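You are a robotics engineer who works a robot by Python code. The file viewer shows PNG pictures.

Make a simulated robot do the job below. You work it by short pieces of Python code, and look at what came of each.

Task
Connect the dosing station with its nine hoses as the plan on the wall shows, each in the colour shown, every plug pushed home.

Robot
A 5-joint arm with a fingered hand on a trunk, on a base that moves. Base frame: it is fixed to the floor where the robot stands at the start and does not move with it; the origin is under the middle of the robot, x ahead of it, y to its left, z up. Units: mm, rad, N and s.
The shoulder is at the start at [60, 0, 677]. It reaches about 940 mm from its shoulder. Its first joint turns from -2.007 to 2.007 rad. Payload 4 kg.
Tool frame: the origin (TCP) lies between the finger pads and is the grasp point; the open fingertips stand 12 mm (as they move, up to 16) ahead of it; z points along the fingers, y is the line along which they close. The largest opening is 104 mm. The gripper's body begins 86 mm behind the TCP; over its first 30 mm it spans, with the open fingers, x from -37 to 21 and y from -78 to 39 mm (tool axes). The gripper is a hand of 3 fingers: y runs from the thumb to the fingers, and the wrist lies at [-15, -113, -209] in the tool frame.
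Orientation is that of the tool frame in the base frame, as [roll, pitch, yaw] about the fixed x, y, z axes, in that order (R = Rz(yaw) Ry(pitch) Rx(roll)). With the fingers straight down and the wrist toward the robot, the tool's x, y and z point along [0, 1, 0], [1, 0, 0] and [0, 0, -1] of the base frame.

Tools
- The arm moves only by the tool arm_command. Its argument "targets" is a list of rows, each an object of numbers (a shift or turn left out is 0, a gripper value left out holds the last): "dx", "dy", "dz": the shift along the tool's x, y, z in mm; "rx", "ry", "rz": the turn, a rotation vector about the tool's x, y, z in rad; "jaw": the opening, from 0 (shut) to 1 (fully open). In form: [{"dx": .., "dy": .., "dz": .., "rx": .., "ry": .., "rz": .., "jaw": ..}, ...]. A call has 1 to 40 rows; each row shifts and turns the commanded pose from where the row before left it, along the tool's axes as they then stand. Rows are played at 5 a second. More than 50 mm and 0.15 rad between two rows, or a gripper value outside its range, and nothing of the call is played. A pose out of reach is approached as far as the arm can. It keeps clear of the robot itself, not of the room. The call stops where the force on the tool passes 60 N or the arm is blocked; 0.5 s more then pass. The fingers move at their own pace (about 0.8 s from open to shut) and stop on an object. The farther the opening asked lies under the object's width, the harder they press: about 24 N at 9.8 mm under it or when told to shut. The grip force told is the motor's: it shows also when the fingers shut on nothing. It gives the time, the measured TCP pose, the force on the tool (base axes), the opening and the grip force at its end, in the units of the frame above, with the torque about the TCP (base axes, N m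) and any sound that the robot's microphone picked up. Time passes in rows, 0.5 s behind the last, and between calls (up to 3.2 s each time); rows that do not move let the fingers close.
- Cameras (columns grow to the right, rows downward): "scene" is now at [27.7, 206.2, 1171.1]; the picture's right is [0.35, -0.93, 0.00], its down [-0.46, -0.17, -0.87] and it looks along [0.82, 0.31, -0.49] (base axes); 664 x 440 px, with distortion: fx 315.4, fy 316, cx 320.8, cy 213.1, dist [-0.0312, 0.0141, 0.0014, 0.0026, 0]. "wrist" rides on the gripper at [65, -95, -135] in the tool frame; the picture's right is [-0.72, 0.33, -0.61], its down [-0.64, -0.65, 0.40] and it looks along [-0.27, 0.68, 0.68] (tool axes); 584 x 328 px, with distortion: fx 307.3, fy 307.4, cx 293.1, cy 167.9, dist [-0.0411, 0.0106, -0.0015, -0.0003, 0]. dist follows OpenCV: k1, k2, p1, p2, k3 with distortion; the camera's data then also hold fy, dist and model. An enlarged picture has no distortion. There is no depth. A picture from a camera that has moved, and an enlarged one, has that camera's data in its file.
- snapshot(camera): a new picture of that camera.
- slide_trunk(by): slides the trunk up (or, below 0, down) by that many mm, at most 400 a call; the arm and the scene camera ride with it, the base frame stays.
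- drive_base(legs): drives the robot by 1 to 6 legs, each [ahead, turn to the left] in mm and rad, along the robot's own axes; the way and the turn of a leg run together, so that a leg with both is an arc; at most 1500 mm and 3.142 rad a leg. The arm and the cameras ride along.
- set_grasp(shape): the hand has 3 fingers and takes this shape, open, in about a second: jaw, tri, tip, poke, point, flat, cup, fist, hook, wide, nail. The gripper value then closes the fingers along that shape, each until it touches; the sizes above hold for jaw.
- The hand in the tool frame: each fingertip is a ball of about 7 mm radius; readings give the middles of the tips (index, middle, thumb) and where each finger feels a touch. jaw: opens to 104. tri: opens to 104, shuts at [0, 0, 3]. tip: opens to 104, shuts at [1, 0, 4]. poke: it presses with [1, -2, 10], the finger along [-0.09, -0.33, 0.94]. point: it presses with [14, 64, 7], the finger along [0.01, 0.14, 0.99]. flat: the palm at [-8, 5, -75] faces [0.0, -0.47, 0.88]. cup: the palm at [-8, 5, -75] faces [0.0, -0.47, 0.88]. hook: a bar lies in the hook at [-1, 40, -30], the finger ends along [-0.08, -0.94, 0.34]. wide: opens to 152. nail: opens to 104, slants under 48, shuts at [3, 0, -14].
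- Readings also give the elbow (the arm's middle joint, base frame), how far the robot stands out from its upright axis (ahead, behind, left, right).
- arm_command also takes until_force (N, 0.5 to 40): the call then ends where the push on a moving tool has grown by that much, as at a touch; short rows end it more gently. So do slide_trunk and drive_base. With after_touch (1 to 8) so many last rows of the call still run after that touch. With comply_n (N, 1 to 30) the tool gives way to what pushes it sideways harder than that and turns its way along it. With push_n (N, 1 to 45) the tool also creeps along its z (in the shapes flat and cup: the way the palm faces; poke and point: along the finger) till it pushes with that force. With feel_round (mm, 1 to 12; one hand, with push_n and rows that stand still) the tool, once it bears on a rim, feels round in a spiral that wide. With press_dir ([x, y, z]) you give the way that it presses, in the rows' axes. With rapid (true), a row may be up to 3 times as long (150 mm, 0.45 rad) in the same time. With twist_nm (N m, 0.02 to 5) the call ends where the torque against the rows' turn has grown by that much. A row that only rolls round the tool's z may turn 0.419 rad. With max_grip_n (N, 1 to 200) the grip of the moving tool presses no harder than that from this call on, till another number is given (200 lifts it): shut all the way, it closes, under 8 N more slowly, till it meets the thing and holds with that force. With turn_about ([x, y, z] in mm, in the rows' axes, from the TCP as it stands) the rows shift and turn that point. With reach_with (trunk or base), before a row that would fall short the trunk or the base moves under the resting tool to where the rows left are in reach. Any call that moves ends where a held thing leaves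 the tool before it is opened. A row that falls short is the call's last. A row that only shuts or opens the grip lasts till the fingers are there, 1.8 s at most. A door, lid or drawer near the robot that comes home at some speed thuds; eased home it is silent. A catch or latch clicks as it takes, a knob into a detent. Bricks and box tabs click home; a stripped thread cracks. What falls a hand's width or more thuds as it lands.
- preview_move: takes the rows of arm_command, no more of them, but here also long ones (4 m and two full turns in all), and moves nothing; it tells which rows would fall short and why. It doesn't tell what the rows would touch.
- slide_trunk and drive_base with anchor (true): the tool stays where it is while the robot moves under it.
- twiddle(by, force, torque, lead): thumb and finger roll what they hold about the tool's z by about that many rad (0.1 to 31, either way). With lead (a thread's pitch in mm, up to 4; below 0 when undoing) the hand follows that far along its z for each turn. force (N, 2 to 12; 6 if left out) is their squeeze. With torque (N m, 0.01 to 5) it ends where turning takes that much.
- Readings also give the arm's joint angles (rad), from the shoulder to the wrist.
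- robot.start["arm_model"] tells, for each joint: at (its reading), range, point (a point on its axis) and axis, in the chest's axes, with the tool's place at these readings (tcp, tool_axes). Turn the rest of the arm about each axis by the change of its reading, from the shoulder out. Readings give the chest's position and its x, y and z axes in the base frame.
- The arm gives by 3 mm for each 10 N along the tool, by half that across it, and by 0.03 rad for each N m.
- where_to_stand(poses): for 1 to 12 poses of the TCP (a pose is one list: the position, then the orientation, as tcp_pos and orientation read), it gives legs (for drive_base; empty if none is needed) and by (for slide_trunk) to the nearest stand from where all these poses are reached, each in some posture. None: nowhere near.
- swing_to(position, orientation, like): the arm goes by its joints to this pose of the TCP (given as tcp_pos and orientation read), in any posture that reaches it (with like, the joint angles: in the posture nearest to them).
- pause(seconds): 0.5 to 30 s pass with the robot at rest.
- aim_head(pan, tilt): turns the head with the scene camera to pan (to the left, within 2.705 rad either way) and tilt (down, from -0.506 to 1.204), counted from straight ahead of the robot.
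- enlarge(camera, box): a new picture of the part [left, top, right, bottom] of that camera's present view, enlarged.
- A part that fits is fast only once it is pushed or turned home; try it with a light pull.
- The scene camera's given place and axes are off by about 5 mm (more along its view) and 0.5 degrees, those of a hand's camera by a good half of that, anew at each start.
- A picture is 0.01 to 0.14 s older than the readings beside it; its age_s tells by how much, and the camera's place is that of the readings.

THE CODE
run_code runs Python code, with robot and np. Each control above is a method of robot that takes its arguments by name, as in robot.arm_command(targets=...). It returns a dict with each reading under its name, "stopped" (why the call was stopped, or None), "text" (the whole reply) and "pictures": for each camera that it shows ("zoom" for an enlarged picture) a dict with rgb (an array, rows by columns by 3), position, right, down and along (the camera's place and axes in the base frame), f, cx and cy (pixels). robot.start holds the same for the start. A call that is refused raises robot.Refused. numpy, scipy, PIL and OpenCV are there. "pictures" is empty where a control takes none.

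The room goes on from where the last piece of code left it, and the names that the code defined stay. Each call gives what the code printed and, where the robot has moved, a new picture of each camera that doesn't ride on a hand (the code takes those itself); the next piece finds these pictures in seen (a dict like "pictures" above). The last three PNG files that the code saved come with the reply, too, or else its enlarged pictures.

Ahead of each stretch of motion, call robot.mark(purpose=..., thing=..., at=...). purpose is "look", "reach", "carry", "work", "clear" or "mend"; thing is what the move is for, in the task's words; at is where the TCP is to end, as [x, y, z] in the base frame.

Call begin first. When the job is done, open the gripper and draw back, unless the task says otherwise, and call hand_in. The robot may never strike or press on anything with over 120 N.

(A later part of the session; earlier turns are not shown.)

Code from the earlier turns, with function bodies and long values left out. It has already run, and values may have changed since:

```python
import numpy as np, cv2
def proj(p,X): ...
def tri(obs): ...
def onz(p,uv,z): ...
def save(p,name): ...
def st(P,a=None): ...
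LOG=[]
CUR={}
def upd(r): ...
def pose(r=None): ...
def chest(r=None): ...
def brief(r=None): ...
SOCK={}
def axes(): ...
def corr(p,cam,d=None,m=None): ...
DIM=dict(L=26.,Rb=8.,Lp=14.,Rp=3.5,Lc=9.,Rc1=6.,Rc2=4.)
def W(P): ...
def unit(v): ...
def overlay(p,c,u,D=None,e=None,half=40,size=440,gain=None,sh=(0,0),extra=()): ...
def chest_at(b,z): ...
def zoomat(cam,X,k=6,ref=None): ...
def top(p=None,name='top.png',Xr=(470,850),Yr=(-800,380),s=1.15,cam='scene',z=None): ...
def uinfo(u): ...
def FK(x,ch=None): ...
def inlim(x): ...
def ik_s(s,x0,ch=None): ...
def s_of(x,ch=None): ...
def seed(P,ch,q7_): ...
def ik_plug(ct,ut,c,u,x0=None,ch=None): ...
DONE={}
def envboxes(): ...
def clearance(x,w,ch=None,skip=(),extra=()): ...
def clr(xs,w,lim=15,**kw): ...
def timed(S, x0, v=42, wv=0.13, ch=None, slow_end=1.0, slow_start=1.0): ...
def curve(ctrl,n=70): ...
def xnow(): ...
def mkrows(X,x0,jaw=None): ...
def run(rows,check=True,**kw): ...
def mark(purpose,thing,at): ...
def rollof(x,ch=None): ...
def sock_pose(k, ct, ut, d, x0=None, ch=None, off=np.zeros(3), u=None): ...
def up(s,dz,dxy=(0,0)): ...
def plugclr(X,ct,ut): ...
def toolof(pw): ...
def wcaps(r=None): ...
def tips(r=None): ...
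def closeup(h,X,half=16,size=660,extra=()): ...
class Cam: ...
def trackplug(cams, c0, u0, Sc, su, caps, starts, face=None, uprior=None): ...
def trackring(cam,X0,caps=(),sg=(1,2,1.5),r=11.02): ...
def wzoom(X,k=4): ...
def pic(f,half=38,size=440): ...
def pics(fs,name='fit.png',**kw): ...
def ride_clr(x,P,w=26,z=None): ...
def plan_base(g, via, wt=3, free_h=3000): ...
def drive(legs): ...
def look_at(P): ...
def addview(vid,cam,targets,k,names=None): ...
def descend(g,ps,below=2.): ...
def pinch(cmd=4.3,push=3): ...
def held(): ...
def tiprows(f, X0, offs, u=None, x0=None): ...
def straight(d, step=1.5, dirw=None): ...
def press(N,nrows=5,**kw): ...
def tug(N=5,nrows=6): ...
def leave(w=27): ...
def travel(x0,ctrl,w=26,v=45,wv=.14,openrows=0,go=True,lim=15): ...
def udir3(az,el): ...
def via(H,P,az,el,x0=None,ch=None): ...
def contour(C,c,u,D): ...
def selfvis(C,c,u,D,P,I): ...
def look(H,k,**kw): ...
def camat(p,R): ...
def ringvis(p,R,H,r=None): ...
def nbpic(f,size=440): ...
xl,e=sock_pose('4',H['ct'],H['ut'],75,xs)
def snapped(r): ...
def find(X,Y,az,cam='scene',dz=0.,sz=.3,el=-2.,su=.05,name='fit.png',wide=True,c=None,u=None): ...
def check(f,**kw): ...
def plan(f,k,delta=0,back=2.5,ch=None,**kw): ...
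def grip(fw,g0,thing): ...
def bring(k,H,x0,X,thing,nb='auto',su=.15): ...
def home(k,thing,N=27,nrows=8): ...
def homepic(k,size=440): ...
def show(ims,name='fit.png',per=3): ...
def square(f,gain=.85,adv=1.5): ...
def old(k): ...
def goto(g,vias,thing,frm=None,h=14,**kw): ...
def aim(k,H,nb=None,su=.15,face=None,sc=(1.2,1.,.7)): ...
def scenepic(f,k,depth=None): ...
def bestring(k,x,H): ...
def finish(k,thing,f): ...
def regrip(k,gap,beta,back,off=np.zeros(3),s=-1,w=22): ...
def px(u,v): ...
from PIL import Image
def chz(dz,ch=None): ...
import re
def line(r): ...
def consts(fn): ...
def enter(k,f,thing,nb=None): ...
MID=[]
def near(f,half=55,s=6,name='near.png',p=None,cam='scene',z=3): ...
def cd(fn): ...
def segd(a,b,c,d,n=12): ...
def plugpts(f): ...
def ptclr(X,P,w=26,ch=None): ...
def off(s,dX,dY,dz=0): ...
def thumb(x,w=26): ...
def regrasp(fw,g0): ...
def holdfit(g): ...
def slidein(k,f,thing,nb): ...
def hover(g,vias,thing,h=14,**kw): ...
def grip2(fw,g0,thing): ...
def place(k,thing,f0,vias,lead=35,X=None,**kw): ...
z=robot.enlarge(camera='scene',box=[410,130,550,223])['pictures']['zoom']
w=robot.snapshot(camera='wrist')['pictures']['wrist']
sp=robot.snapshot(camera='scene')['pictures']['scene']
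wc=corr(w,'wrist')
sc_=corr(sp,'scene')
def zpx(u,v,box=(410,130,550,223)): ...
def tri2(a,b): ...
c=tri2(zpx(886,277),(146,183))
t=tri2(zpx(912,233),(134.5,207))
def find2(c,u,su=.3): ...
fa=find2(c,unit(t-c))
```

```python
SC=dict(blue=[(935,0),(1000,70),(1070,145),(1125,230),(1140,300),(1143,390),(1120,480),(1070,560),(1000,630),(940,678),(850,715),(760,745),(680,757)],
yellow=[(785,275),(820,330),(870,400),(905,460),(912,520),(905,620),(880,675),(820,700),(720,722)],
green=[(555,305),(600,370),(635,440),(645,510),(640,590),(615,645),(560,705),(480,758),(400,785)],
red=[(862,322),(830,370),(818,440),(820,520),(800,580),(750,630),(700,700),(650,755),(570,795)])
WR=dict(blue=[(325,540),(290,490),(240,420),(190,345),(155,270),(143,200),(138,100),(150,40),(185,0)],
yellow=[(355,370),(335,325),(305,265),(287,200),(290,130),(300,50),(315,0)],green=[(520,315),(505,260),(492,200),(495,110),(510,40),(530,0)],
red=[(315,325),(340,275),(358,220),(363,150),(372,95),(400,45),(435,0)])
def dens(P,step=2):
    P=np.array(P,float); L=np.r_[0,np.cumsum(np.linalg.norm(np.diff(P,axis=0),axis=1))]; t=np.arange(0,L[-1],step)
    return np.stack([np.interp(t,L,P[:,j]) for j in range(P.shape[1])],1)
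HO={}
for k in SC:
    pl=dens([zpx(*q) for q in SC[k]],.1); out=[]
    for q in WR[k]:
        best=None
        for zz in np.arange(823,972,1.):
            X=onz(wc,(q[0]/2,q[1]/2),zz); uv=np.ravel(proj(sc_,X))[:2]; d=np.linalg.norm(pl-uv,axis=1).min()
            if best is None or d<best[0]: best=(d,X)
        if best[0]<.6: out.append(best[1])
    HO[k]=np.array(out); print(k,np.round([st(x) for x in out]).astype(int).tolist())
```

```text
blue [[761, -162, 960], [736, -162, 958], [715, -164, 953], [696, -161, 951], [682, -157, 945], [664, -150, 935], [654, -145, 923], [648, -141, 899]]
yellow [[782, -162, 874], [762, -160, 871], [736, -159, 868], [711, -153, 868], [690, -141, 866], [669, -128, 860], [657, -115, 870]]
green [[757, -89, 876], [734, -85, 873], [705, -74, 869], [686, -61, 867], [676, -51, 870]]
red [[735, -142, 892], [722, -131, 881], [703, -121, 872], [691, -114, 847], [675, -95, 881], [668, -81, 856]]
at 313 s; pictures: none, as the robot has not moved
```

```python
HP=dict(blue=dens([W(p_) for p_ in [(781,-160,966),(761,-162,963),(736,-165,958),(715,-168,948),(696,-170,935),(680,-168,915),(668,-160,890),(660,-145,865),(655,-110,842)]],3),
 yellow=dens([W(p_) for p_ in [(781,-160,880),(762,-160,875),(736,-160,868),(711,-157,860),(690,-150,850),(672,-130,842)]],3),
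 green=dens([W(p_) for p_ in [(781,-90,880),(757,-89,876),(734,-86,870),(705,-76,862),(686,-61,855)]],3))
ims=wc['rgb'].copy(); im=cv2.resize(ims,None,fx=2,fy=2)
for k,Pp in HP.items():
    for X_ in Pp[::3]: uv=np.ravel(proj(wc,X_))[:2]; cv2.circle(im,(int(uv[0]*2),int(uv[1]*2)),2,(255,255,255),-1)
Image.fromarray(im).save('z.png')
def airgrasp(f,s,beta,ahead=1.5,outw=-.8,yaw=0,ch=None):
    b=np.radians(beta); ut=unit(np.array([s*np.cos(b),np.tan(np.radians(yaw)),np.sin(b)])); n=np.array([-s*np.sin(b),0,np.cos(b)])
    ct=np.array([.4,-.5,3.4])-ahead*ut+outw*n
    x0=seed(f['c'],ch or chest(),s*1.2); x,e=ik_plug(ct,ut,f['c'],f['u'],x0,ch)
    return dict(x=x,ct=ct,ut=ut,e=e)
for s_ in (1,-1):
    for b in (15,25,35,45):
        a=airgrasp(fa,s_,b)
        xs,e=sock_pose('1',a['ct'],a['ut'],0)
        print(s_,b,np.round(a['x'],2),round(a['e'],2),inlim(a['x']),'roll',rollof(a['x']).round(),clr(a['x'],24,20),{k:ptclr(a['x'],Pp,24)[:2] for k,Pp in HP.items()},'| home',rollof(xs).round(),clr(xs,14,20))
```

```text
1 15 [0.36 0.66 1.13 1.1  1.89] 0.0 True roll 51.0 {'plug 4': (1.5, 'ttip', 0), 'plug 2': (15.0, 'thenar', 0)} {'blue': (-7.1, 'thenar'), 'yellow': (7.0, 'ttip'), 'green': (72.7, 'ttip')} | home 30.0 {'unit': (1.6, 'ttip', 0), 'plug 2': (4.7, 'prox', 0)}
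1 25 [0.36 0.55 1.34 0.85 2.02] 0.0 True roll 54.0 {'plug 4': (2.3, 'ttip', 0)} {'blue': (-16.3, 'thenar'), 'yellow': (7.9, 'ttip'), 'green': (72.5, 'tdist')} | home 26.0 {'unit': (1.6, 'ttip', 0), 'plug 2': (6.7, 'prox', 0)}
1 35 [0.35 0.48 1.52 0.62 2.16] 0.0 True roll 58.0 {'plug 4': (3.5, 'ttip', 0)} {'blue': (-20.8, 'palm'), 'yellow': (9.1, 'ttip'), 'green': (71.4, 'tprox')} | home 23.0 {'unit': (1.6, 'ttip', 0), 'plug 2': (8.5, 'prox', 0)}
1 45 [0.34 0.44 1.66 0.4  2.33] 0.0 True roll 63.0 {'plug 4': (5.1, 'ttip', 0)} {'blue': (-21.1, 'palm'), 'yellow': (7.7, 'm2'), 'green': (70.6, 'tprox')} | home 21.0 {'unit': (1.6, 'ttip', 0), 'plug 2': (10.9, 'prox', 0)}
-1 15 [ 0.26  0.84  0.78  1.26 -1.47] 0.0 True roll 47.0 {'unit': (-12.0, 'palm', 0), 'plug 4': (-8.5, 'mid', 0), 'plug 2': (-4.3, 'palm', 0)} {'blue': (-12.2, 'thenar'), 'yellow': (-1.5, 'mid'), 'green': (36.6, 'prox')} | home 44.0 {'bottles': (7.0, 'palm', 0), 'unit': (0.8, 'ttip', 0)}
-1 25 [ 0.26  0.68  1.09  0.97 -1.57] 0.0 True roll 46.0 {'unit': (-0.2, 'palm', 0), 'plug 4': (-8.1, 'mid', 0), 'plug 3': (18.9, 'prox', 0), 'plug 2': (8.9, 'palm', 0)} {'blue': (-5.0, 'thenar'), 'yellow': (-2.0, 'mid'), 'green': (28.3, 'prox')} | home 50.0 {'unit': (0.9, 'ttip', 0)}
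-1 35 [ 0.26  0.57  1.31  0.72 -1.68] 0.0 True roll 47.0 {'unit': (11.1, 'palm', 0), 'plug 4': (-6.2, 'mid', 0), 'plug 3': (13.4, 'prox', 0)} {'blue': (1.9, 'thenar'), 'yellow': (-1.4, 'mid'), 'green': (20.4, 'prox')} | home 57.0 {'unit': (0.9, 'ttip', 0)}
-1 45 [ 0.26  0.5   1.49  0.49 -1.79] 0.0 True roll 49.0 {'unit': (17.2, 'prox', 0), 'plug 4': (-4.0, 'mid', 0), 'plug 3': (9.1, 'prox', 0)} {'blue': (7.4, 'thenar'), 'yellow': (0.3, 'dist'), 'green': (13.4, 'prox')} | home 67.0 {'unit': (1.0, 'ttip', 0)}
at 313 s; pictures: z.png
```

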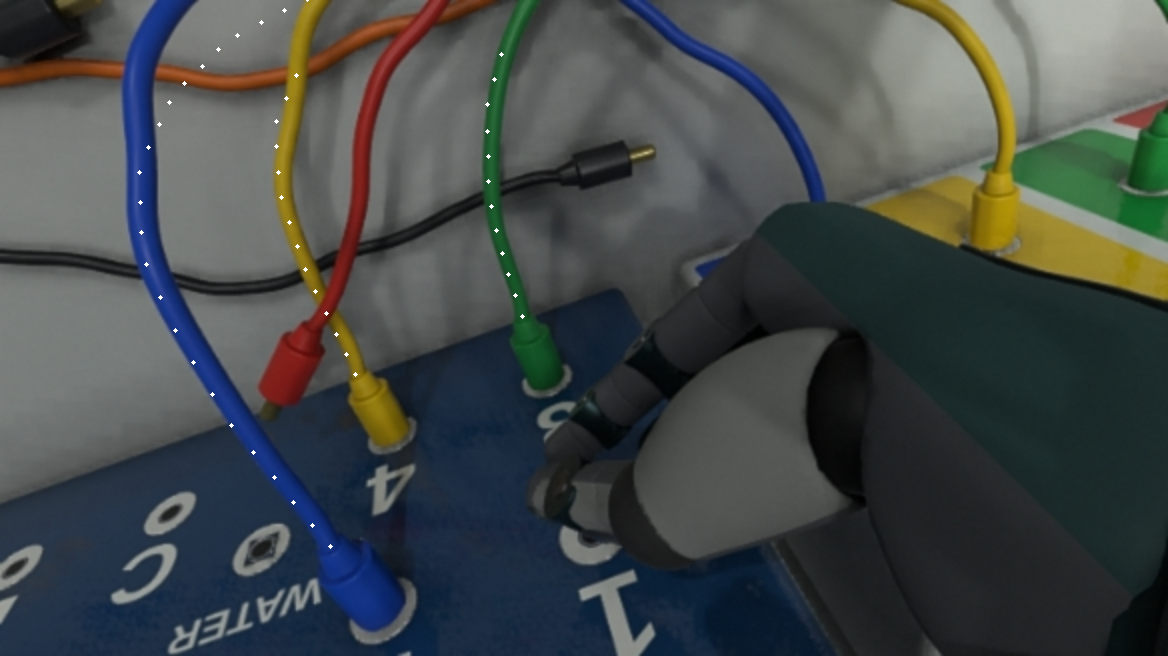

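```python
rL=find(666.6,243,77,su=.03,name=None)
for d in (0,-5,-8,-11): g=plan(rL,'WC',d,back=-1)
cd(envboxes); cd(clearance)
print(envboxes())
```

```text
plug [666.5 242.9 829.7] az 74.5 el -1.0 [145] 0.98 shift [-0.1 -0.1  0. ]
grasp [-0.307 -0.055  2.338  0.19   0.301] s 1.0 beta 11.6 True {'table': (-1.0, 'ttip', 0)} | home [-0.344  0.399  1.471  1.109  1.7  ] True roll 38.0 {'bottles': (-2.0, 'ttip', 0), 'plug KITCHEN': (10.3, 'prox', 0)}
grasp [-0.3   -0.064  2.361  0.158  0.403] s 1.0 beta 15.4 True {'table': (-0.8, 'ttip', 0)} | home [-0.346  0.361  1.538  1.029  1.743] True roll 38.0 {'bottles': (-2.0, 'ttip', 0), 'plug KITCHEN': (10.1, 'prox', 0)}
grasp [-0.296 -0.07   2.378  0.133  0.466] s 1.0 beta 17.9 True {'table': (-0.7, 'ttip', 0)} | home [-0.347  0.338  1.578  0.977  1.771] True roll 39.0 {'bottles': (-2.0, 'ttip', 0), 'plug KITCHEN': (9.9, 'prox', 0)}
grasp [-0.292 -0.077  2.397  0.103  0.53 ] s 1.0 beta 20.5 True {'table': (-0.6, 'ttip', 0)} | home [-0.348  0.315  1.62   0.923  1.802] True roll 39.0 {'bottles': (-2.0, 'ttip', 0), 'plug KITCHEN': (9.7, 'prox', 0)}
envboxes: st SOCK 'WATER' [] C1 0 [] =>X; ZT C0 =>z; build_list0 (480, -745, 700) list_extend 1000 325 z build_list3 build_tuple2 X -9 z build_list3 build_list0 (930, 311, 1045) list_extend build_tuple2 X -375 z build_list3 build_list0 (930, -42, 1080) list_extend build_tuple2 X -728 963 build_list3 build_list0 (930, -408, 1062) list_extend build_tuple2 X -728 z build_list3 930 -408 z 12 + build_list3 build_tuple2 X -476 1060 build_list3 build_list0 (930, -409, 1146) list_extend build_tuple2 build_list0 (900, -1300, 0) list_extend build_list0 (1000, 1000, 3000) list_extend build_tuple2 ('table', 'bottles', 'unit', 'disp', 'tray', 'mains', 'wall') build_const_7 return_value 

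clearance: ch copy pop_jump_if_ chest C0 =>ch; FK x, ch C2 unpack_seque =>p, R; fkf x C1 unpack_seque =>_, e; =>wr; ch 0 [] ch 1 [] e @ + =>e; ch 0 [] ch 1 [] wr @ + =>wr; handcaps w C1 get_iter n a b r swap build_list0 swap get_iter for_iter unpack_seque =>n, a; =>b, r; n, p R, a @ + p, R b @ + r build_tuple4 list_append jump_backwar end_for swap =>r; =>b; =>a; =>n; 'fore' e, wr 52.0 build_tuple4 build_list1 + list extra C1 + =>caps; np .linspace 0 1 9 C3 None None build_slice2 None build_tuple2 [] =>t; st np .vstack caps get_iter n a b r swap build_list0 swap get_iter for_iter unpack_seque =>n, a; =>b, r; a, b a - t * + list_append jump_backwar end_for swap =>r; =>b; =>a; =>n; C1 C1 =>P; np .repeat caps get_iter c swap build_list0 swap get_iter for_iter =>c; c 3 [] list_append jump_backwar end_for swap =>c; 9 C2 =>rr; np .repeat caps get_iter c swap build_list0 swap get_iter for_iter =>c; c 0 [] list_append jump_backwar end_for swap =>c; 9 C2 =>nm; build_map0 =>out; envboxes C0 .items C0 get_iter for_iter unpack_seque =>k; unpack_seque =>lo; =>hi; np .maximum np .array lo C1 P - P np .array hi C1 - C2 =>q; np .linalg .norm np .maximum q 0 C2 1 ('axis',) C2 np .minimum q .max 1 C1 0 C2 + rr - =>d; np .where np .isin nm skip C2 1000.0 d C3 =>d; d .min C0 nm d .argmin C0 [] build_tuple2 out k =>; jump_backwar end_for DONE get_iter for_iter =>k; st SOCK k [] C1 =>S; S 0 [] P None None build_slice2 0 build_tuple2 [] - =>ax; np .hypot P None None build_slice2 1 build_tuple2 [] S 1 [] - P None None build_slice2 2 build_tuple2 [] S 2 [] - C2 =>r; np .minimum np .hypot np .maximum ax 24 - 0 C2 np .maximum r 8.4 - 0 C2 C2 np .hypot np .maximum ax 34 - 0 C2 np .maximum r 5 - 0 C2 C2 C2 rr - =>d; d .min C0 nm d .argmin C0 [] build_tuple2 out 'plug ' k + =>; jump_backwar end_for out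 return_value swap swap =>r; =>b; =>a; =>n; reraise swap swap =>r; =>b; =>a; =>n; reraise swap swap =>c; reraise swap swap =>c; reraise 

{'table': ([480, -745, 700], [1000, 325, np.float64(821.2763376921869)]), 'bottles': ([np.float64(812.5725589675526), -9, np.float64(821.2763376921869)], [930, 311, 1045]), 'unit': ([np.float64(812.5725589675526), -375, np.float64(821.2763376921869)], [930, -42, 1080]), 'disp': ([np.float64(812.5725589675526), -728, 963], [930, -408, 1062]), 'tray': ([np.float64(812.5725589675526), -728, np.float64(821.2763376921869)], [930, -408, np.float64(833.2763376921869)]), 'mains': ([np.float64(812.5725589675526), -476, 1060], [930, -409, 1146]), 'wall': ([900, -1300, 0], [1000, 1000, 3000])}
at 313 s; pictures: 577_zoom.png
```

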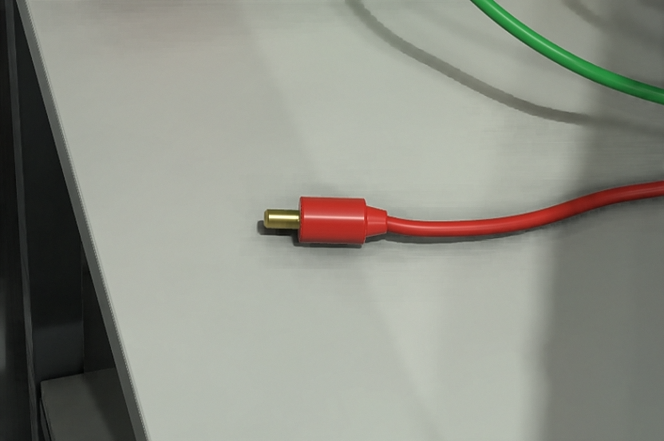

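```python
for r in LOG:
    if 84<r['t']<117 or 34<r['t']<56:
        t=r['text']; last=t.strip().split('\n')
        print(line(r)[:210],'|',np.round(st(np.array(r['tcp_pos'])),1),r['shape'] if 'shape' in r else '',[l for l in last if not re.match(r'^(t|tcp_pos|orientation|force|wrist_torque|width|gripper_force|shape|fingertips|joint angles|elbow|joints allow.*|trunk.*|robot x.*|stands out|chest.*|head.*|touch|mean force):',l)])
```

```text
t 35.7 w 27.8 gf 0.1 F [-0.8, -0.4, 0.9] tips [[0.2, 20.9, 3.7], [-9.4, -4.8, -47.0], [0.2, -22.3, 2.2]] touch [[-5.3, 22.4, 11.1], -, -]  stopped in row 7: the  | [685.   85.8 833.2] tip ["stopped in row 7: the force on the tool changed by as much as was asked; the commanded pose now lies on the row's line, as far along as the tool got"]
t 37.4 w 8.9 gf 23.9 F [0.4, 1.1, 0.7] tips [[0.8, 11.1, 3.9], [-7.5, -3.4, -54.2], [-0.9, -14.3, 3.0]] touch [[1.0, 6.6, 4.8], -, [-1.0, -9.4, 4.3]]   | [682.9  85.3 833.1] tip []
t 39.1 w 8.9 gf 24.6 F [-0.2, 0.1, 0.2] tips [[0.8, 11.1, 3.9], [-7.9, -2.9, -57.9], [0.1, -14.5, 3.1]] touch [[1.0, 6.9, 4.3], -, [-0.9, -8.5, 4.0]]   | [684.4  85.3 863.7] tip []
t 43.9 w 8.7 gf 24.1 F [-0.3, -0.7, 0.4] tips [[0.8, 11.1, 3.9], [-7.9, -2.9, -57.9], [0.7, -12.3, 2.1]] touch [[-0.2, 7.0, 5.3], -, [-0.1, -8.7, 4.1]]   | [773.5  24.1 892.9] tip []
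t 45.2 w 0.1 gf 23.7 F [0.2, -0.2, 0.3] tips [[2.8, 2.6, 4.3], [-9.0, -2.9, -47.9], [-0.8, -6.4, 2.7]] touch None   | [773.3  24.  892.8] tip []
t 49.2 w 25.3 gf 0.1 F [-0.3, 0.2, 0.3] tips [[0.4, 19.8, 4.0], [-9.3, -3.3, -47.4], [0.2, -21.9, 2.7]] touch None   | [725.1  86.9 847.7] tip []
t 51.3 w 25.6 gf 0.0 F [0.4, -0.1, 0.2] tips [[0.4, 19.8, 4.0], [-9.3, -3.3, -47.4], [0.2, -21.9, 2.7]] touch [-, -, [-6.0, -22.0, 11.7]]  stopped in row 8: the  | [726.   87.6 834. ] tip ["stopped in row 8: the force on the tool changed by as much as was asked; the commanded pose now lies on the row's line, as far along as the tool got"]
t 53.0 w 10.0 gf 7.7 F [-0.3, -0.6, 3.1] tips [[1.1, 10.6, 3.8], [-9.3, -3.3, -53.3], [1.4, -15.1, 3.1]] touch [[1.0, 6.7, 3.9], -, [-0.6, -12.1, 4.7]]   | [725.7  88.1 832.3] tip []
t 54.8 w 11.9 gf 3.7 F [0.2, -0.2, -0.2] tips [[0.8, 11.6, 4.5], [-9.0, -2.3, -55.2], [1.4, -15.1, 3.1]] touch [[1.1, 7.1, 4.2], -, [0.2, -9.3, 3.0]]   | [726.1  87.4 862.6] tip []
t 86.4 w 11.7 gf 6.1 F [-1.4, 0.5, 0.8] tips [[0.8, 11.6, 4.5], [-7.6, -2.0, -58.5], [0.1, -15.2, 3.2]] touch [[0.4, 6.6, 3.4], -, [0.5, -10.0, 3.4]]   | [774.4  25.2 896.4] tip []
t 94.5 w 12.3 gf 8.0 F [-1.6, -1.1, -0.5] tips [[0.7, 10.6, 3.8], [-7.6, -2.0, -58.5], [0.5, -13.5, 4.0]] touch [[-0.3, 7.0, 4.0], -, [0.0, -9.8, 4.0]]  stopped in row 10: the | [785.   19.1 896.7] tip ["stopped in row 10: the force on the tool changed by as much as was asked; the commanded pose now lies on the row's line, as far along as the tool got"]
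t 96.2 w 0.0 gf 1.8 F [-1.4, -0.1, -0.1] tips [[2.3, 5.0, 4.4], [-8.5, -4.4, -47.3], [0.3, -8.3, 1.9]] touch None  stopped in row 7: the  | [778.2  23.7 894.7] tip ['stopped in row 7: the held thing left the tool; the commanded pose is now the measured one']
t 100.6 w 25.5 gf 0.1 F [0.9, 0.5, -1.1] tips [[-0.1, 19.8, 3.6], [-8.5, -4.4, -47.3], [0.3, -21.2, 3.1]] touch None   | [536.2  49.  964.7] tip []
t 108.2 w 25.5 gf 0.1 F [-0.9, 0.7, -0.7] tips [[-0.1, 19.8, 3.6], [-8.5, -4.4, -47.3], [0.3, -21.2, 3.1]] touch None   | [660.3  54.1 963.7] tip []
t 109.3 w 25.5 gf 0.0 F [-0.2, 0.3, -0.1] tips [[-0.1, 19.8, 3.6], [-8.5, -4.4, -47.3], [0.3, -21.2, 3.1]] touch None   | [660.5  53.6 963.7] tip []
t 111.4 w 25.5 gf 0.0 F [0.6, -0.5, -1.0] tips [[-0.1, 19.8, 3.6], [-8.5, -4.4, -47.3], [0.3, -21.2, 3.1]] touch None   | [735.7  83.8 847.6] tip []
t 113.4 w 25.4 gf 0.0 F [1.2, -0.4, 0.9] tips [[-0.1, 19.8, 3.6], [-8.5, -4.4, -47.3], [0.3, -21.2, 3.1]] touch [-, -, [-5.7, -22.8, 11.3]]  stopped in row 6: the  | [735.2  85.2 832.7] tip ["stopped in row 6: the force on the tool changed by as much as was asked; the commanded pose now lies on the row's line, as far along as the tool got"]
t 115.1 w 16.2 gf 24.2 F [-0.9, 1.1, 3.5] tips [[2.8, 11.9, 2.6], [-8.0, -3.0, -57.0], [0.0, -12.8, 1.9]] touch [[2.1, 9.5, 2.9], -, [-0.2, -9.4, 3.1]]   | [736.1  85.4 831.7] tip []
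at 313 s; pictures: none, as the robot has not moved
```

```python
legs,P=plan_base([215,85,np.radians(-15)],np.radians(-90)); ch2=chest_at(P[-1],chest()[0][2])
g=plan(rL,'WC',-3,back=-1,ch=ch2)
x0,s0,s1=leave()
sv=np.r_[W((680,235,955)),2.45,0.7]
ctrl=[s0,np.r_[W((735,-60,985)),s0[3:]+.08*(sv-s0)[3:]],np.r_[W((680,80,975)),s0[3:]+.55*(sv-s0)[3:]],sv]
X=travel(x0,ctrl,go=False); print(np.round(X[-1],2),ride_clr(X[-1],P),np.round(st(FK(X[-1],ch2)[0])), ptclr(X,HP['blue']), min(ptclr(X[-1],HP['blue'],26,chest_at(b,898))[0] for b in P))
```

```text
legs [[0.0, -1.35], [152.23, 0.0], [0.0, 1.43]] end [157. 101.] -15.0 X 157.0 175.0
grasp [-0.523  0.021  2.355 -0.04   0.761] s 1.0 beta 30.9 True {'table': (-0.2, 'ttip', 0)} | home [-0.532  0.334  1.654  0.714  2.213] True roll 48.0 {'bottles': (-2.0, 'ttip', 0), 'plug KITCHEN': (4.6, 'prox', 0)}
rows 25 lim True {}
[-0.27 -0.21  2.14  0.52  0.7 ] {} [662. 122. 955.] (54.3, 'ttip', 0) 69.8
at 313 s; pictures: none, as the robot has not moved
```

```python
mark('mend','red hose plug',FK(X[-1],ch2)[0]); travel(x0,ctrl); drive(legs)
rL=find(666.5,243,74.5,su=.03)
```

```text
rows 25 lim True {}
t 318.0 stop None tcp [332.3, 636.1, 956.1] st [678.  235.2 956.1] ori [-3.064, -0.421, 1.683] F [-0.1, 0.9, -0.5] M [-0.02, -0.02, 0.0] w 23.0 gf 0.0 q [-0.269 -0.215  2.15   0.513  0.698] chest [-45.5, 303.2, 898.2]
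t 326.1 stop None tcp [390.6, 552.6, 954.5] st [663.2 134.4 954.5] ori [-3.066, -0.423, 1.794] F [-0.1, 0.3, -0.7] M [-0.01, 0.0, -0.01] w 23.0 gf 0.0 q [-0.269 -0.215  2.149  0.513  0.696] chest [51.9, 181.2, 899.1]
base [162.  96.] -13.2 J1 [220.  83.]
plug [666.7 243.1 829.7] az 72.9 el -2.9 [136] 1.0 shift [0.2 0.1 0. ]
at 326 s; pictures: scene, fit.png
```

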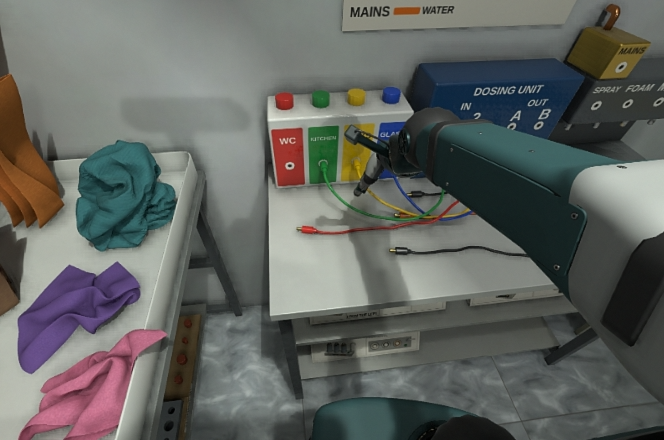

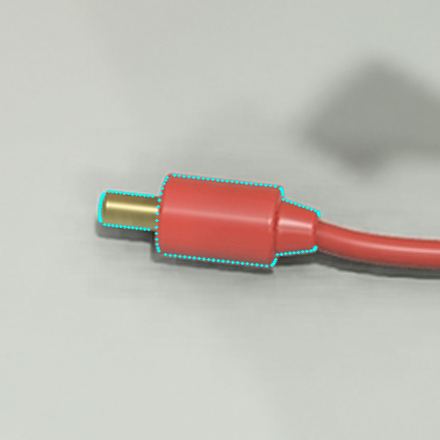

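```python
sp=corr(robot.snapshot(camera='scene')['pictures']['scene'],'scene')
for zz in (750,850,950): print(zz,[np.round(st(onz(sp,q,zz))[:2]).tolist() for q in ((193,157),(170,330),(158,430))])
print(CUR['fingertips'])
g=plan(rL,'WC',-2,back=-1)
hover(g,[((668,215,915),.8)],'red hose plug',w=27)
fw=check(rL,name=None); show([fw['im']]); print(CUR['fingertips'])
```

```text
750 [[1078.0, 578.0], [504.0, 536.0], [334.0, 523.0]]
850 [[939.0, 528.0], [457.0, 493.0], [315.0, 482.0]]
950 [[799.0, 478.0], [411.0, 450.0], [296.0, 441.0]]
[[-0.7, 20.1, 4.5], [-8.8, -3.9, -46.7], [-0.5, -21.3, 3.6]]
grasp [-0.498  0.011  2.381 -0.068  0.788] s 1.0 beta 34.1 True {'table': (-0.2, 'ttip', 0)} | home [-0.509  0.301  1.724  0.632  2.271] True roll 51.0 {'bottles': (-2.0, 'ttip', 0), 'plug KITCHEN': (5.1, 'prox', 0)}
rows 8 lim True {'table': (13.8, 'ttip', 7)}
t 327.9 stop None tcp [318.3, 632.0, 847.3] st [665.  241.8 847.3] ori [3.14, -0.544, 1.993] F [-0.7, 0.3, -1.1] M [-0.01, 0.0, 0.01] w 23.0 gf 0.0 q [-0.499 -0.017  2.361 -0.023  0.785] chest [52.0, 181.3, 899.1]
plug [666.5 242.5 829.7] az 73.5 el -2.9 [74] 1.0 shift [-0.2 -0.6  0. ]
[[-0.7, 20.1, 4.5], [-8.8, -3.9, -46.7], [-0.5, -21.3, 3.6]]
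at 328 s; pictures: scene, fit.png
```

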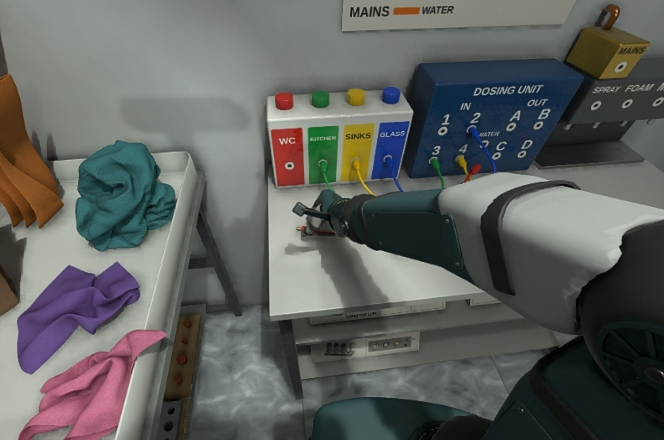

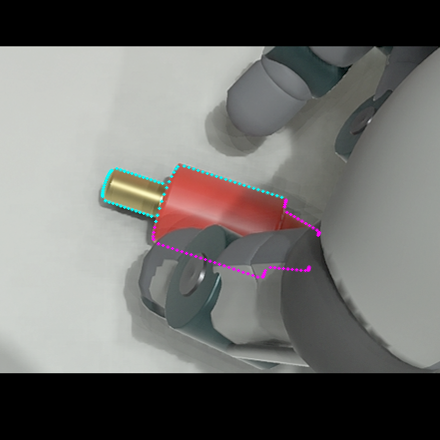

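```python
def pinch(cmd=.8,push=10):
    p,R=pose(); dn=[float(v) for v in R.T@[0,0,-1]]
    r=run([dict(),dict(),dict(),dict(jaw=cmd/104)],check=False,push_n=push,press_dir=dn,max_grip_n=200); tips(); return r
def depth(H):
    ut=H['ut']; n=unit(np.cross(ut,[0,1,0])); n*=np.sign(n[2]); t=CUR['touch']; T_=np.array(CUR['fingertips'])
    m=[float((np.array(t[i])-T_[i])@n) for i in (0,2)]
    print('   m',np.round(m,1),'axis-tp',round(float((H['ct']-[.4,-.5,3.4])@n),2),'gf',CUR['gripper_force'])
def xcmd(k=.33):
    x=xnow(); return ik_s(up(s_of(x),-k*max(0,CUR['force'][2])),x)
def dragplan(H,out,back,k,lead=35,v=42):
    x0=xnow(); pts=[s_of(x0)]+[via(H,*a) for a in out]; pts=[p_ if len(p_)==5 else None for p_ in pts]
    return x0,pts
cd(via)
g=plan(fw,'WC',-1,back=-1)
f0=grip2(fw,g,'red hose plug'); depth(f0); show([f0['im']])
```

```text
via: ik_plug H 'ct' [] H 'ut' [] W P C1 udir3 az, el C2 x0 pop_jump_if_ xnow C0 jump_forward x0 ch C6 unpack_seque =>x, e; e 0.1 bool(<) pop_jump_if_ inlim x C1 pop_jump_if_  P, x e build_tuple3 C0 raise_vararg s_of x, ch C2 return_value 

grasp [-0.5    0.012  2.364 -0.033  0.748] s 1.0 beta 32.1 True {'table': (-0.2, 'ttip', 0)} | home [-0.509  0.313  1.694  0.677  2.239] True roll 49.0 {'bottles': (-2.0, 'ttip', 0), 'plug KITCHEN': (4.7, 'prox', 0)}
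t 329.5 stop None tcp [319.1, 633.7, 833.5] st [666.8 242.5 833.5] ori [3.141, -0.516, 2.019] F [-0.5, 0.1, -0.1] M [0.0, -0.01, -0.02] w 23.0 gf 0.1 q [-0.501  0.012  2.363 -0.038  0.756] chest [52.0, 181.3, 899.1]
   at touch [1.  0.7 0.3]
t 330.8 stop None tcp [319.5, 632.6, 832.6] st [666.3 241.4 832.6] ori [3.135, -0.52, 2.018] F [2.2, -3.0, 12.2] M [-0.03, 0.04, -0.03] w 9.5 gf 8.7 q [-0.501  0.017  2.365 -0.049  0.756] chest [50.7, 180.1, 897.9]
  > mean force: [1.21, -2.08, 9.16]
  > touch: [[-2.9, 12.4, 8.9], -, [-2.9, -16.3, 10.2]]
   tips [0.7, 12.1, 5.1] [1.2, -16.4, 5.1] mid [-8.8, -3.9, -46.7]
plug [665.4 243.  829.7] az 73.9 el -3.1 [70] 0.93 shift [-0.7  0.6  0. ]
   ct [-0.2 -0.6  3.7] beta 32.7 yaw -1.6 ahead 0.4 outward 0.57
   m [5.1 6.5] axis-tp 0.57 gf 8.7
at 331 s; pictures: scene, fit.png
```

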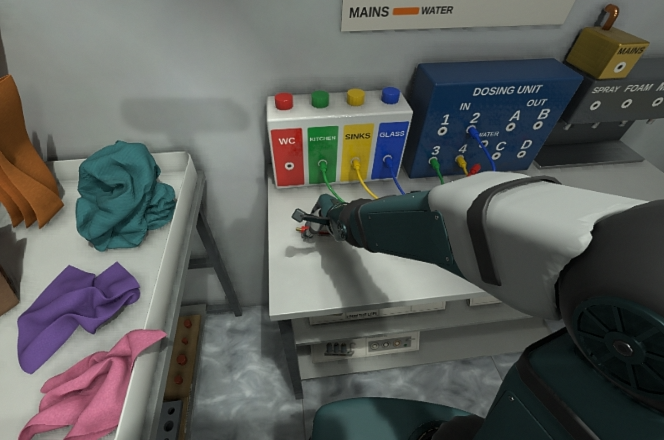

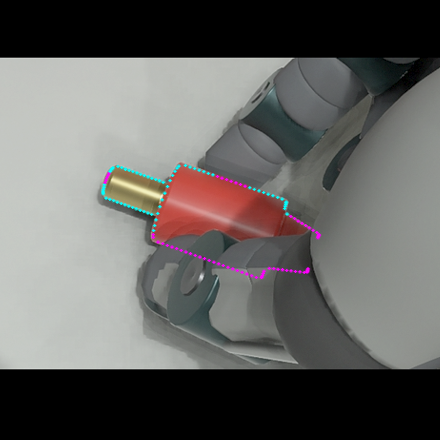

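```python
upd(robot.pause(seconds=.5)); brief(); tips(); print(CUR['touch'])
def tablefit(H):
    p,R=pose(); c=p+R@H['ct']; u=R@H['ut']; S=st(c); az=np.degrees(np.arctan2(*(np.array(axes())@u)[[1,0]]))
    ft=find(S[0],S[1],az,cam='wrist',su=.04,name=None)
    p,R=ft['pose']; ft['ct']=R.T@(ft['c']-p); ft['ut']=ut=R.T@ft['u']; raw_=ft['ct'].copy()
    v=unit(ft['ct']-np.array([65,-95,-135.])); ft['ct']=ft['ct']+.6*(-.6-ft['ct'][1])/v[1]*v
    n=unit(np.cross(ut,[0,1,0])); n*=np.sign(n[2]); tp=np.array([.4,-.5,3.4])
    print('   raw',raw_.round(1),'ct',np.round(ft['ct'],1),'beta',round(np.degrees(np.arcsin(ut[2])),1),'yaw',round(np.degrees(np.arcsin(ut[1])),1),'ahead',round((tp-ft['ct'])@ut,1),'outward',round((ft['ct']-tp)@n,2))
    return ft
f0=tablefit(f0); depth(f0); Image.fromarray(wzoom(f0['c'],5)['rgb']).resize((1168,656),Image.LANCZOS).save('z.png')
```

```text
t 331.3 stop None tcp [318.3, 633.6, 831.5] st [666.1 243.  831.5] ori [3.138, -0.518, 2.02] F [-0.3, 0.2, 6.8] M [0.01, 0.01, 0.01] w 12.0 gf 24.3 q [-0.503  0.017  2.365 -0.049  0.756] chest [50.6, 180.5, 897.8]
   tips [0.9, 11.1, 4.5] [1.7, -14.3, 2.7] mid [-7.9, -3.9, -49.6]
[[-0.5, 8.3, 4.9], None, [1.4, -10.0, 4.0]]
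plug [663.4 242.6 829.7] az 72.7 el -3.0 [68] 0.92 shift [-2.7 -2.1  0. ]
   raw [-0.  -1.1  2.4] ct [-0.3 -0.8  2.9] beta 32.6 yaw -0.6 ahead 0.8 outward -0.04
   m [1.1 1.3] axis-tp -0.04 gf 24.3
at 331 s; pictures: scene, z.png
```

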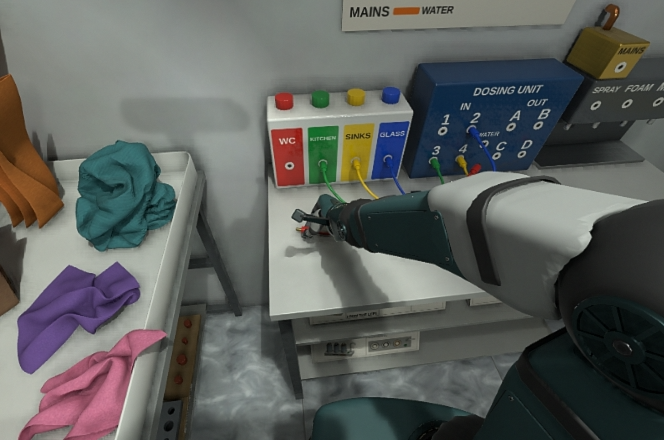

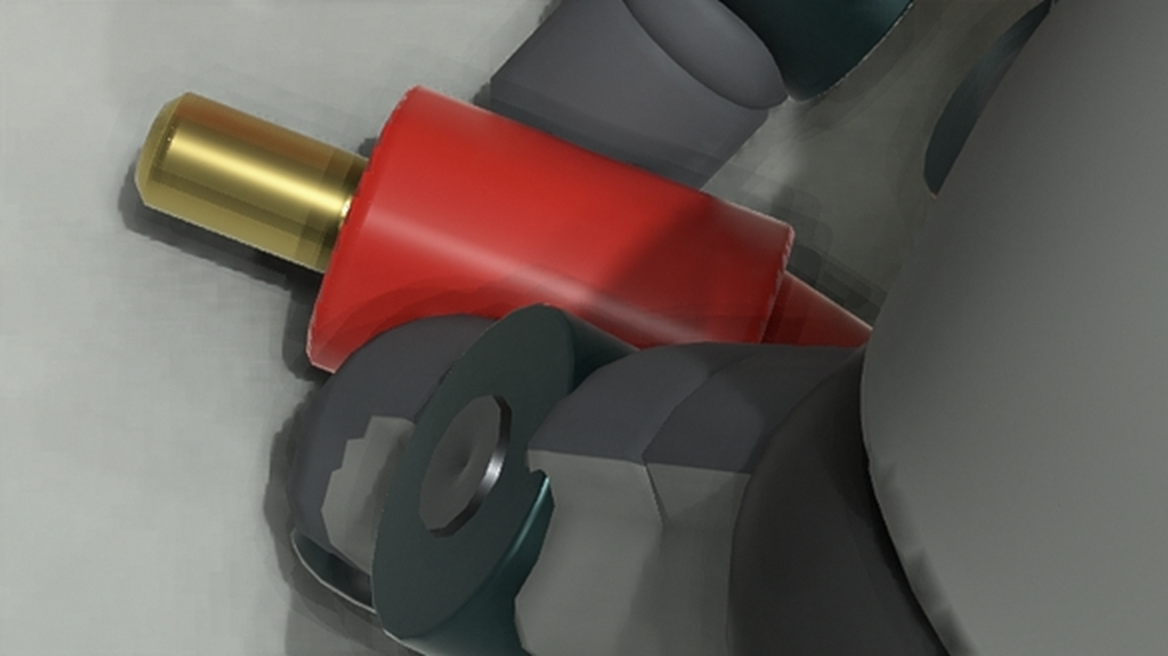

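```python
H=f0; x0=xnow(); s0=s_of(x0)
sA=via(H,(655,275,865),85,0); sB=via(H,(555,370,868),105,0); sC=via(H,(458,432,862),112,0)
X1=timed(curve([s0,up(s0,14),sA,sB,sC],90),x0,44,.14)
xs,e=sock_pose('WC',H['ct'],H['ut'],21.5); xl,e=sock_pose('WC',H['ct'],H['ut'],21.5+35,xs)
sD=via(H,(590,360,890),80,0); sE=via(H,(690,285,900),25,0)
X2=timed(curve([sC,sD,sE,s_of(xl),s_of(xs)],90),X1[-1],44,.14)
print(len(X1),len(X2),all(inlim(x) for x in X1),all(inlim(x) for x in X2),clr(X1,14,20),clr(X2,14,20),plugclr(np.vstack([X1,X2]),H['ct'],H['ut']))
print(np.round(X1[-1],2), np.round(st(FK(X1[-1])[0])))
print(robot.preview_move(targets=mkrows(np.vstack([X1,X2]),x0))['text'])
```

```text
Traceback (most recent call last):
  File "code140", line 2, in <module>
    sA=via(H,(655,275,865),85,0); sB=via(H,(555,370,868),105,0); sC=via(H,(458,432,862),112,0)
  File "code62", line 8, in via
    x,e=ik_plug(H['ct'],H['ut'],W(P),udir3(az,el),xnow() if x0 is None else x0,ch);assert e<.1 and inlim(x),(P,x,e);return s_of(x,ch)
                                                                                          ^^^^^^^^^^^^^^^^^
AssertionError: ((655, 275, 865), array([-0.585,  0.107,  2.645, -1.077,  0.425]), np.float64(3.410605131648481e-13))
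at 331 s; pictures: none, as the robot has not moved
```

```python
sA=via(H,(655,275,865),75,0); sB=via(H,(560,372,866),90,0); sC=via(H,(458,432,860),105,0)
X1=timed(curve([s0,up(s0,14),sA,sB,sC],90),x0,44,.14)
xs,e=sock_pose('WC',H['ct'],H['ut'],21.5); xl,e=sock_pose('WC',H['ct'],H['ut'],21.5+35,xs)
sD=via(H,(590,360,890),72,0); sE=via(H,(690,285,900),25,0)
X2=timed(curve([sC,sD,sE,s_of(xl),s_of(xs)],90),X1[-1],44,.14)
print(len(X1),len(X2),all(inlim(x) for x in X1),all(inlim(x) for x in X2),clr(X1,14,20),clr(X2,14,20),plugclr(np.vstack([X1,X2]),H['ct'],H['ut']))
print(np.round(X1[-1],2), np.round(st(FK(X1[-1])[0])))
print(robot.preview_move(targets=mkrows(np.vstack([X1,X2]),x0))['text'])
```

```text
11 19 True True {'table': (4.3, 'ttip', 0)} {'plug KITCHEN': (18.0, 'prox', 18)} 8.3
[-1.11 -0.21  2.5   0.03  0.83] [459. 431. 863.]
every row is in reach
fingertips at the last pose, as now bent (base frame): [[388.0, 726.0, 882.0], [376.0, 686.0, 920.0], [378.0, 737.0, 903.0]]
at 331 s; pictures: scene
```

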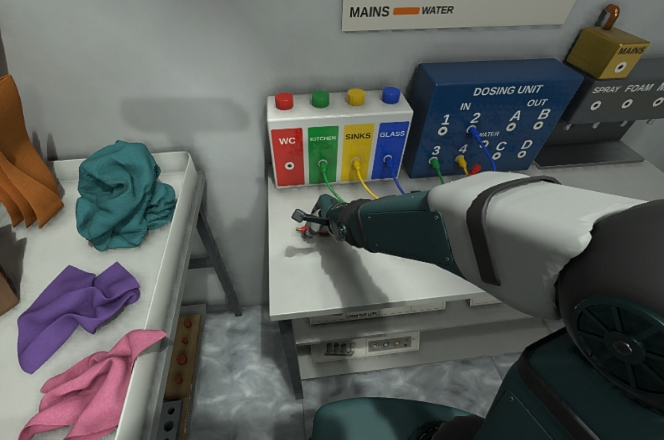

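```python
mark('carry','red hose plug',FK(xs)[0])
xc=xcmd(); xl1=ik_s(up(s0,12),x0)
run(mkrows([ik_s(up(s0,3),x0),xl1],xc),check=False); tips()
H1=look(H,None,sc=(1.2,1,.5)); depth(H1); t0=CUR['t']
print(robot.snapshot(camera='wrist')['t'] if 't' in robot.snapshot(camera='wrist') else '')
```

```text
t 332.2 stop None tcp [318.0, 632.3, 842.4] st [665.  242.2 842.4] ori [3.14, -0.516, 2.019] F [-0.7, -1.1, -0.3] M [0.04, 0.0, 0.0] w 12.1 gf 10.8 q [-0.501 -0.007  2.353 -0.009  0.756] chest [50.2, 179.5, 898.7]
  > touch: [[-0.2, 6.5, 3.9], -, [1.2, -10.0, 2.9]]
   tips [0.9, 11.1, 4.5] [1.3, -14.8, 3.2] mid [-8.7, -3.9, -57.6]
in hand [-0.38 -1.    2.75] beta 32.3 yaw -0.9 az 73.1 el -2.8 inl [64] 0.89
   m [ 0.1 -0.2] axis-tp -0.14 gf 10.8
at 332 s; pictures: scene, 601_zoom.png
```

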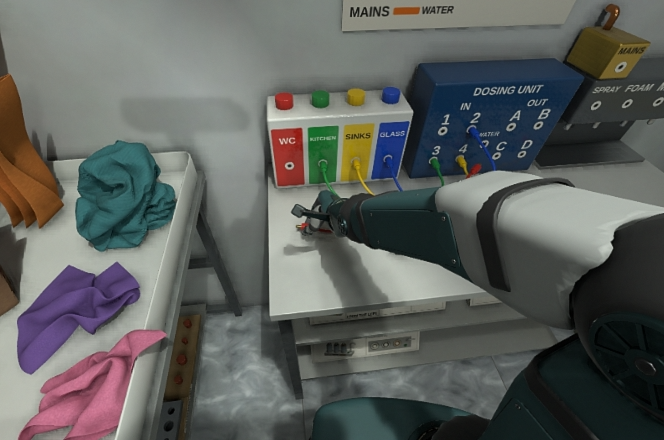

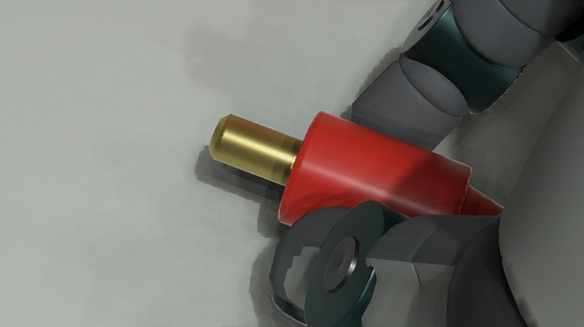

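```python
H=H1; x0=xnow(); s0=s_of(x0)
X1=timed(curve([s0,sA,sB,sC],90),x0,44,.14)
xs,e=sock_pose('WC',H['ct'],H['ut'],21.5); xl,e=sock_pose('WC',H['ct'],H['ut'],21.5+35,xs)
X2=timed(curve([sC,sD,sE,s_of(xl),s_of(xs)],90),X1[-1],44,.14)
H['im']=f0['im']
F,ims=place('WC','red hose plug',H,None,X=(x0,np.vstack([X1,X2]))); show(ims); print(list(DONE))
```

```text
visible {'WC': (np.float64(1.0), 186, 0.26)}
t 338.5 stop None tcp [381.8, 729.4, 897.3] st [778.  269.2 897.3] ori [-2.199, -0.341, 0.304] F [-0.5, 0.9, -0.2] M [-0.01, -0.01, 0.01] w 12.5 gf 11.0 q [-0.524  0.257  1.773  0.663  2.262] chest [50.1, 179.5, 898.7]
  > touch: [[1.2, 6.2, 3.6], -, [1.8, -9.7, 2.2]]
   tips [1.1, 12.3, 4.0] [1.5, -15.4, 3.7] mid [-8.0, -2.4, -58.5]
in hand [ 0.07 -0.7   3.02] beta 32.4 yaw 3.0 az -2.0 el -3.1 inl [69] 0.92 | ring [ 0.3  0.2 -1.1] 85/90 | tip-ring [-8.1 -0.2 -0.8]
t 339.7 stop None tcp [387.2, 733.0, 895.6] st [784.4 268.1 895.6] ori [-2.18, -0.394, 0.333] F [-0.1, 0.4, 0.5] M [0.01, 0.03, 0.0] w 12.5 gf 10.8 q [-0.515  0.253  1.803  0.586  2.215] chest [50.3, 179.6, 898.7]
  > touch: [[0.7, 7.1, 4.1], -, [2.5, -9.3, 2.8]]
in hand [ 0.21 -0.83  2.96] beta 30.4 yaw 1.9 az -1.0 el 2.1 inl [68] 0.88 | ring [-0.5  0.6 -1.1] 65/81 | tip-ring [-2.4 -0.9  0.2]
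t 341.6 stop stopped in row 7: the force on the tool changed by as much as was asked; the commanded pose now lies on the row's line, as far along as the tool got tcp [388.6, 734.6, 894.8] st [786.6 268.3 894.8] ori [-2.18, -0.391, 0.331] F [-1.1, -3.2, -1.2] M [-0.05, 0.03, -0.02] w 11.6 gf 18.5 q [-0.515  0.265  1.787  0.593  2.217] chest [50.1, 179.4, 898.7]
  > touch: [[4.4, 7.6, 4.3], -, [0.8, -7.9, 3.2]]
   tips [5.2, 11.7, 4.2] [-0.4, -12.6, 2.0] mid [-8.0, -2.4, -58.5]
in hand [0.23 0.67 2.65] beta 36.1 yaw -6.7 az 8.8 el 4.7 inl [46] 0.85 | ring [ 0.2 -0.3 -1.5] 59/78 | tip-ring [ 0.7  3.1 -0. ]
NOT PRESSED
['GLASS', '4', 'SINKS', '3', 'KITCHEN', '2']
at 342 s; pictures: scene, fit.png
```

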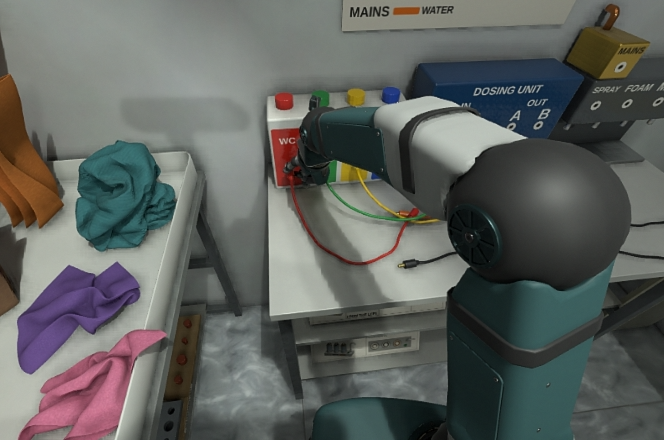

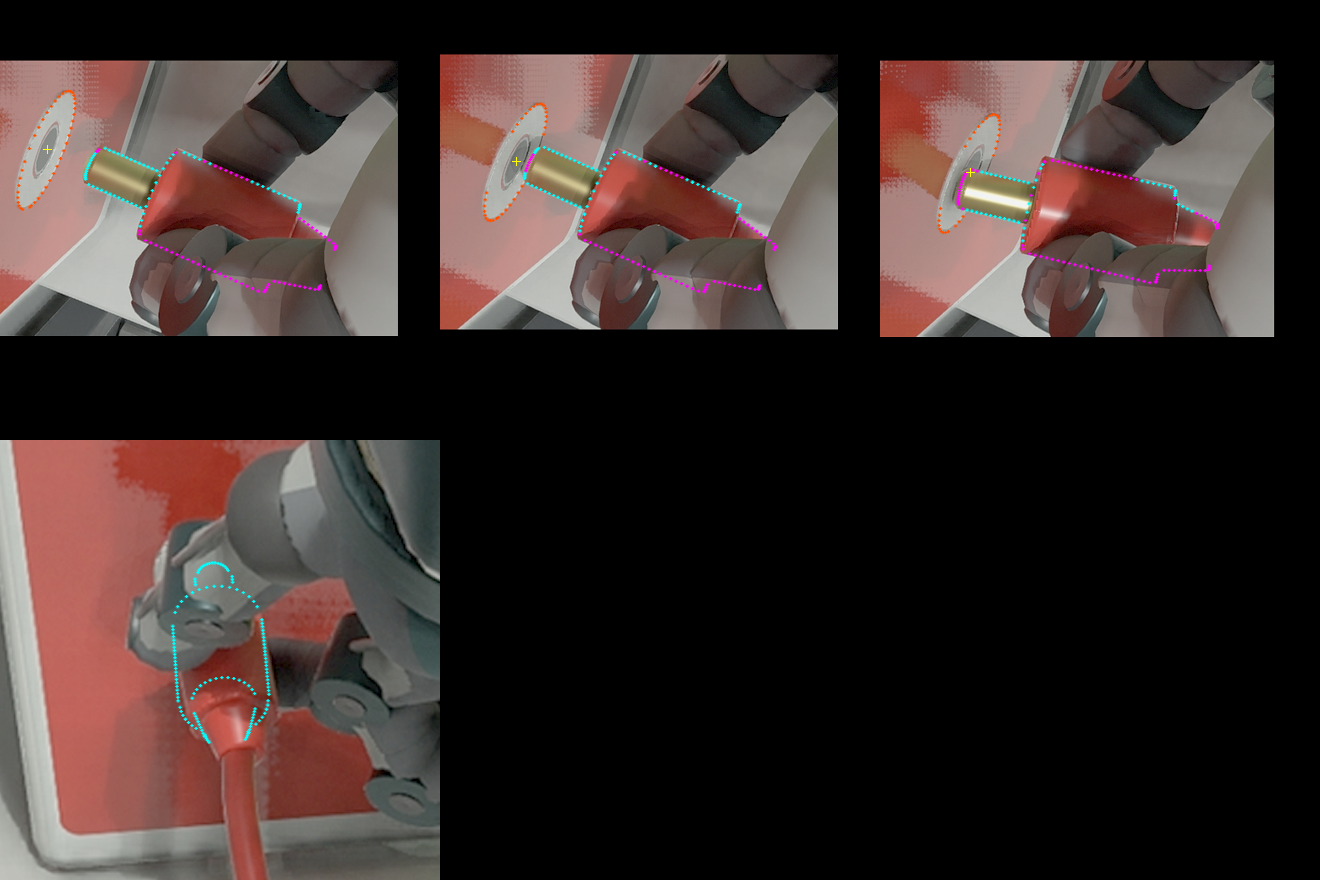

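```python
z=wzoom(SOCK['WC']-6*axes()[0],6)
Image.fromarray(np.clip(255*(z['rgb']/255.)**.7,0,255).astype(np.uint8)).resize((1168,656),Image.LANCZOS).save('z.png')
m_=MID[0]
a=closeup(m_,m_['ring']['X'],14,660); b=closeup(F[1],F[1]['ring']['X']-4*axes()[0],14,660)
save(np.hstack([np.asarray(a),np.asarray(b)]),'fit.png')
p,R=pose(); cam=p+R@np.array([65,-95,-135.]); print('view dir (station)',np.round(np.array(axes())@unit(SOCK['WC']-cam),2))
print(np.round(st(m_['pose'][0]),2),np.round(st(F[2]['pose'][0]),2))
```

```text
view dir (station) [ 0.27  0.3  -0.92]
[782.73 267.95 894.8 ] [786.95 268.05 894.07]
at 342 s; pictures: z.png, fit.png
```

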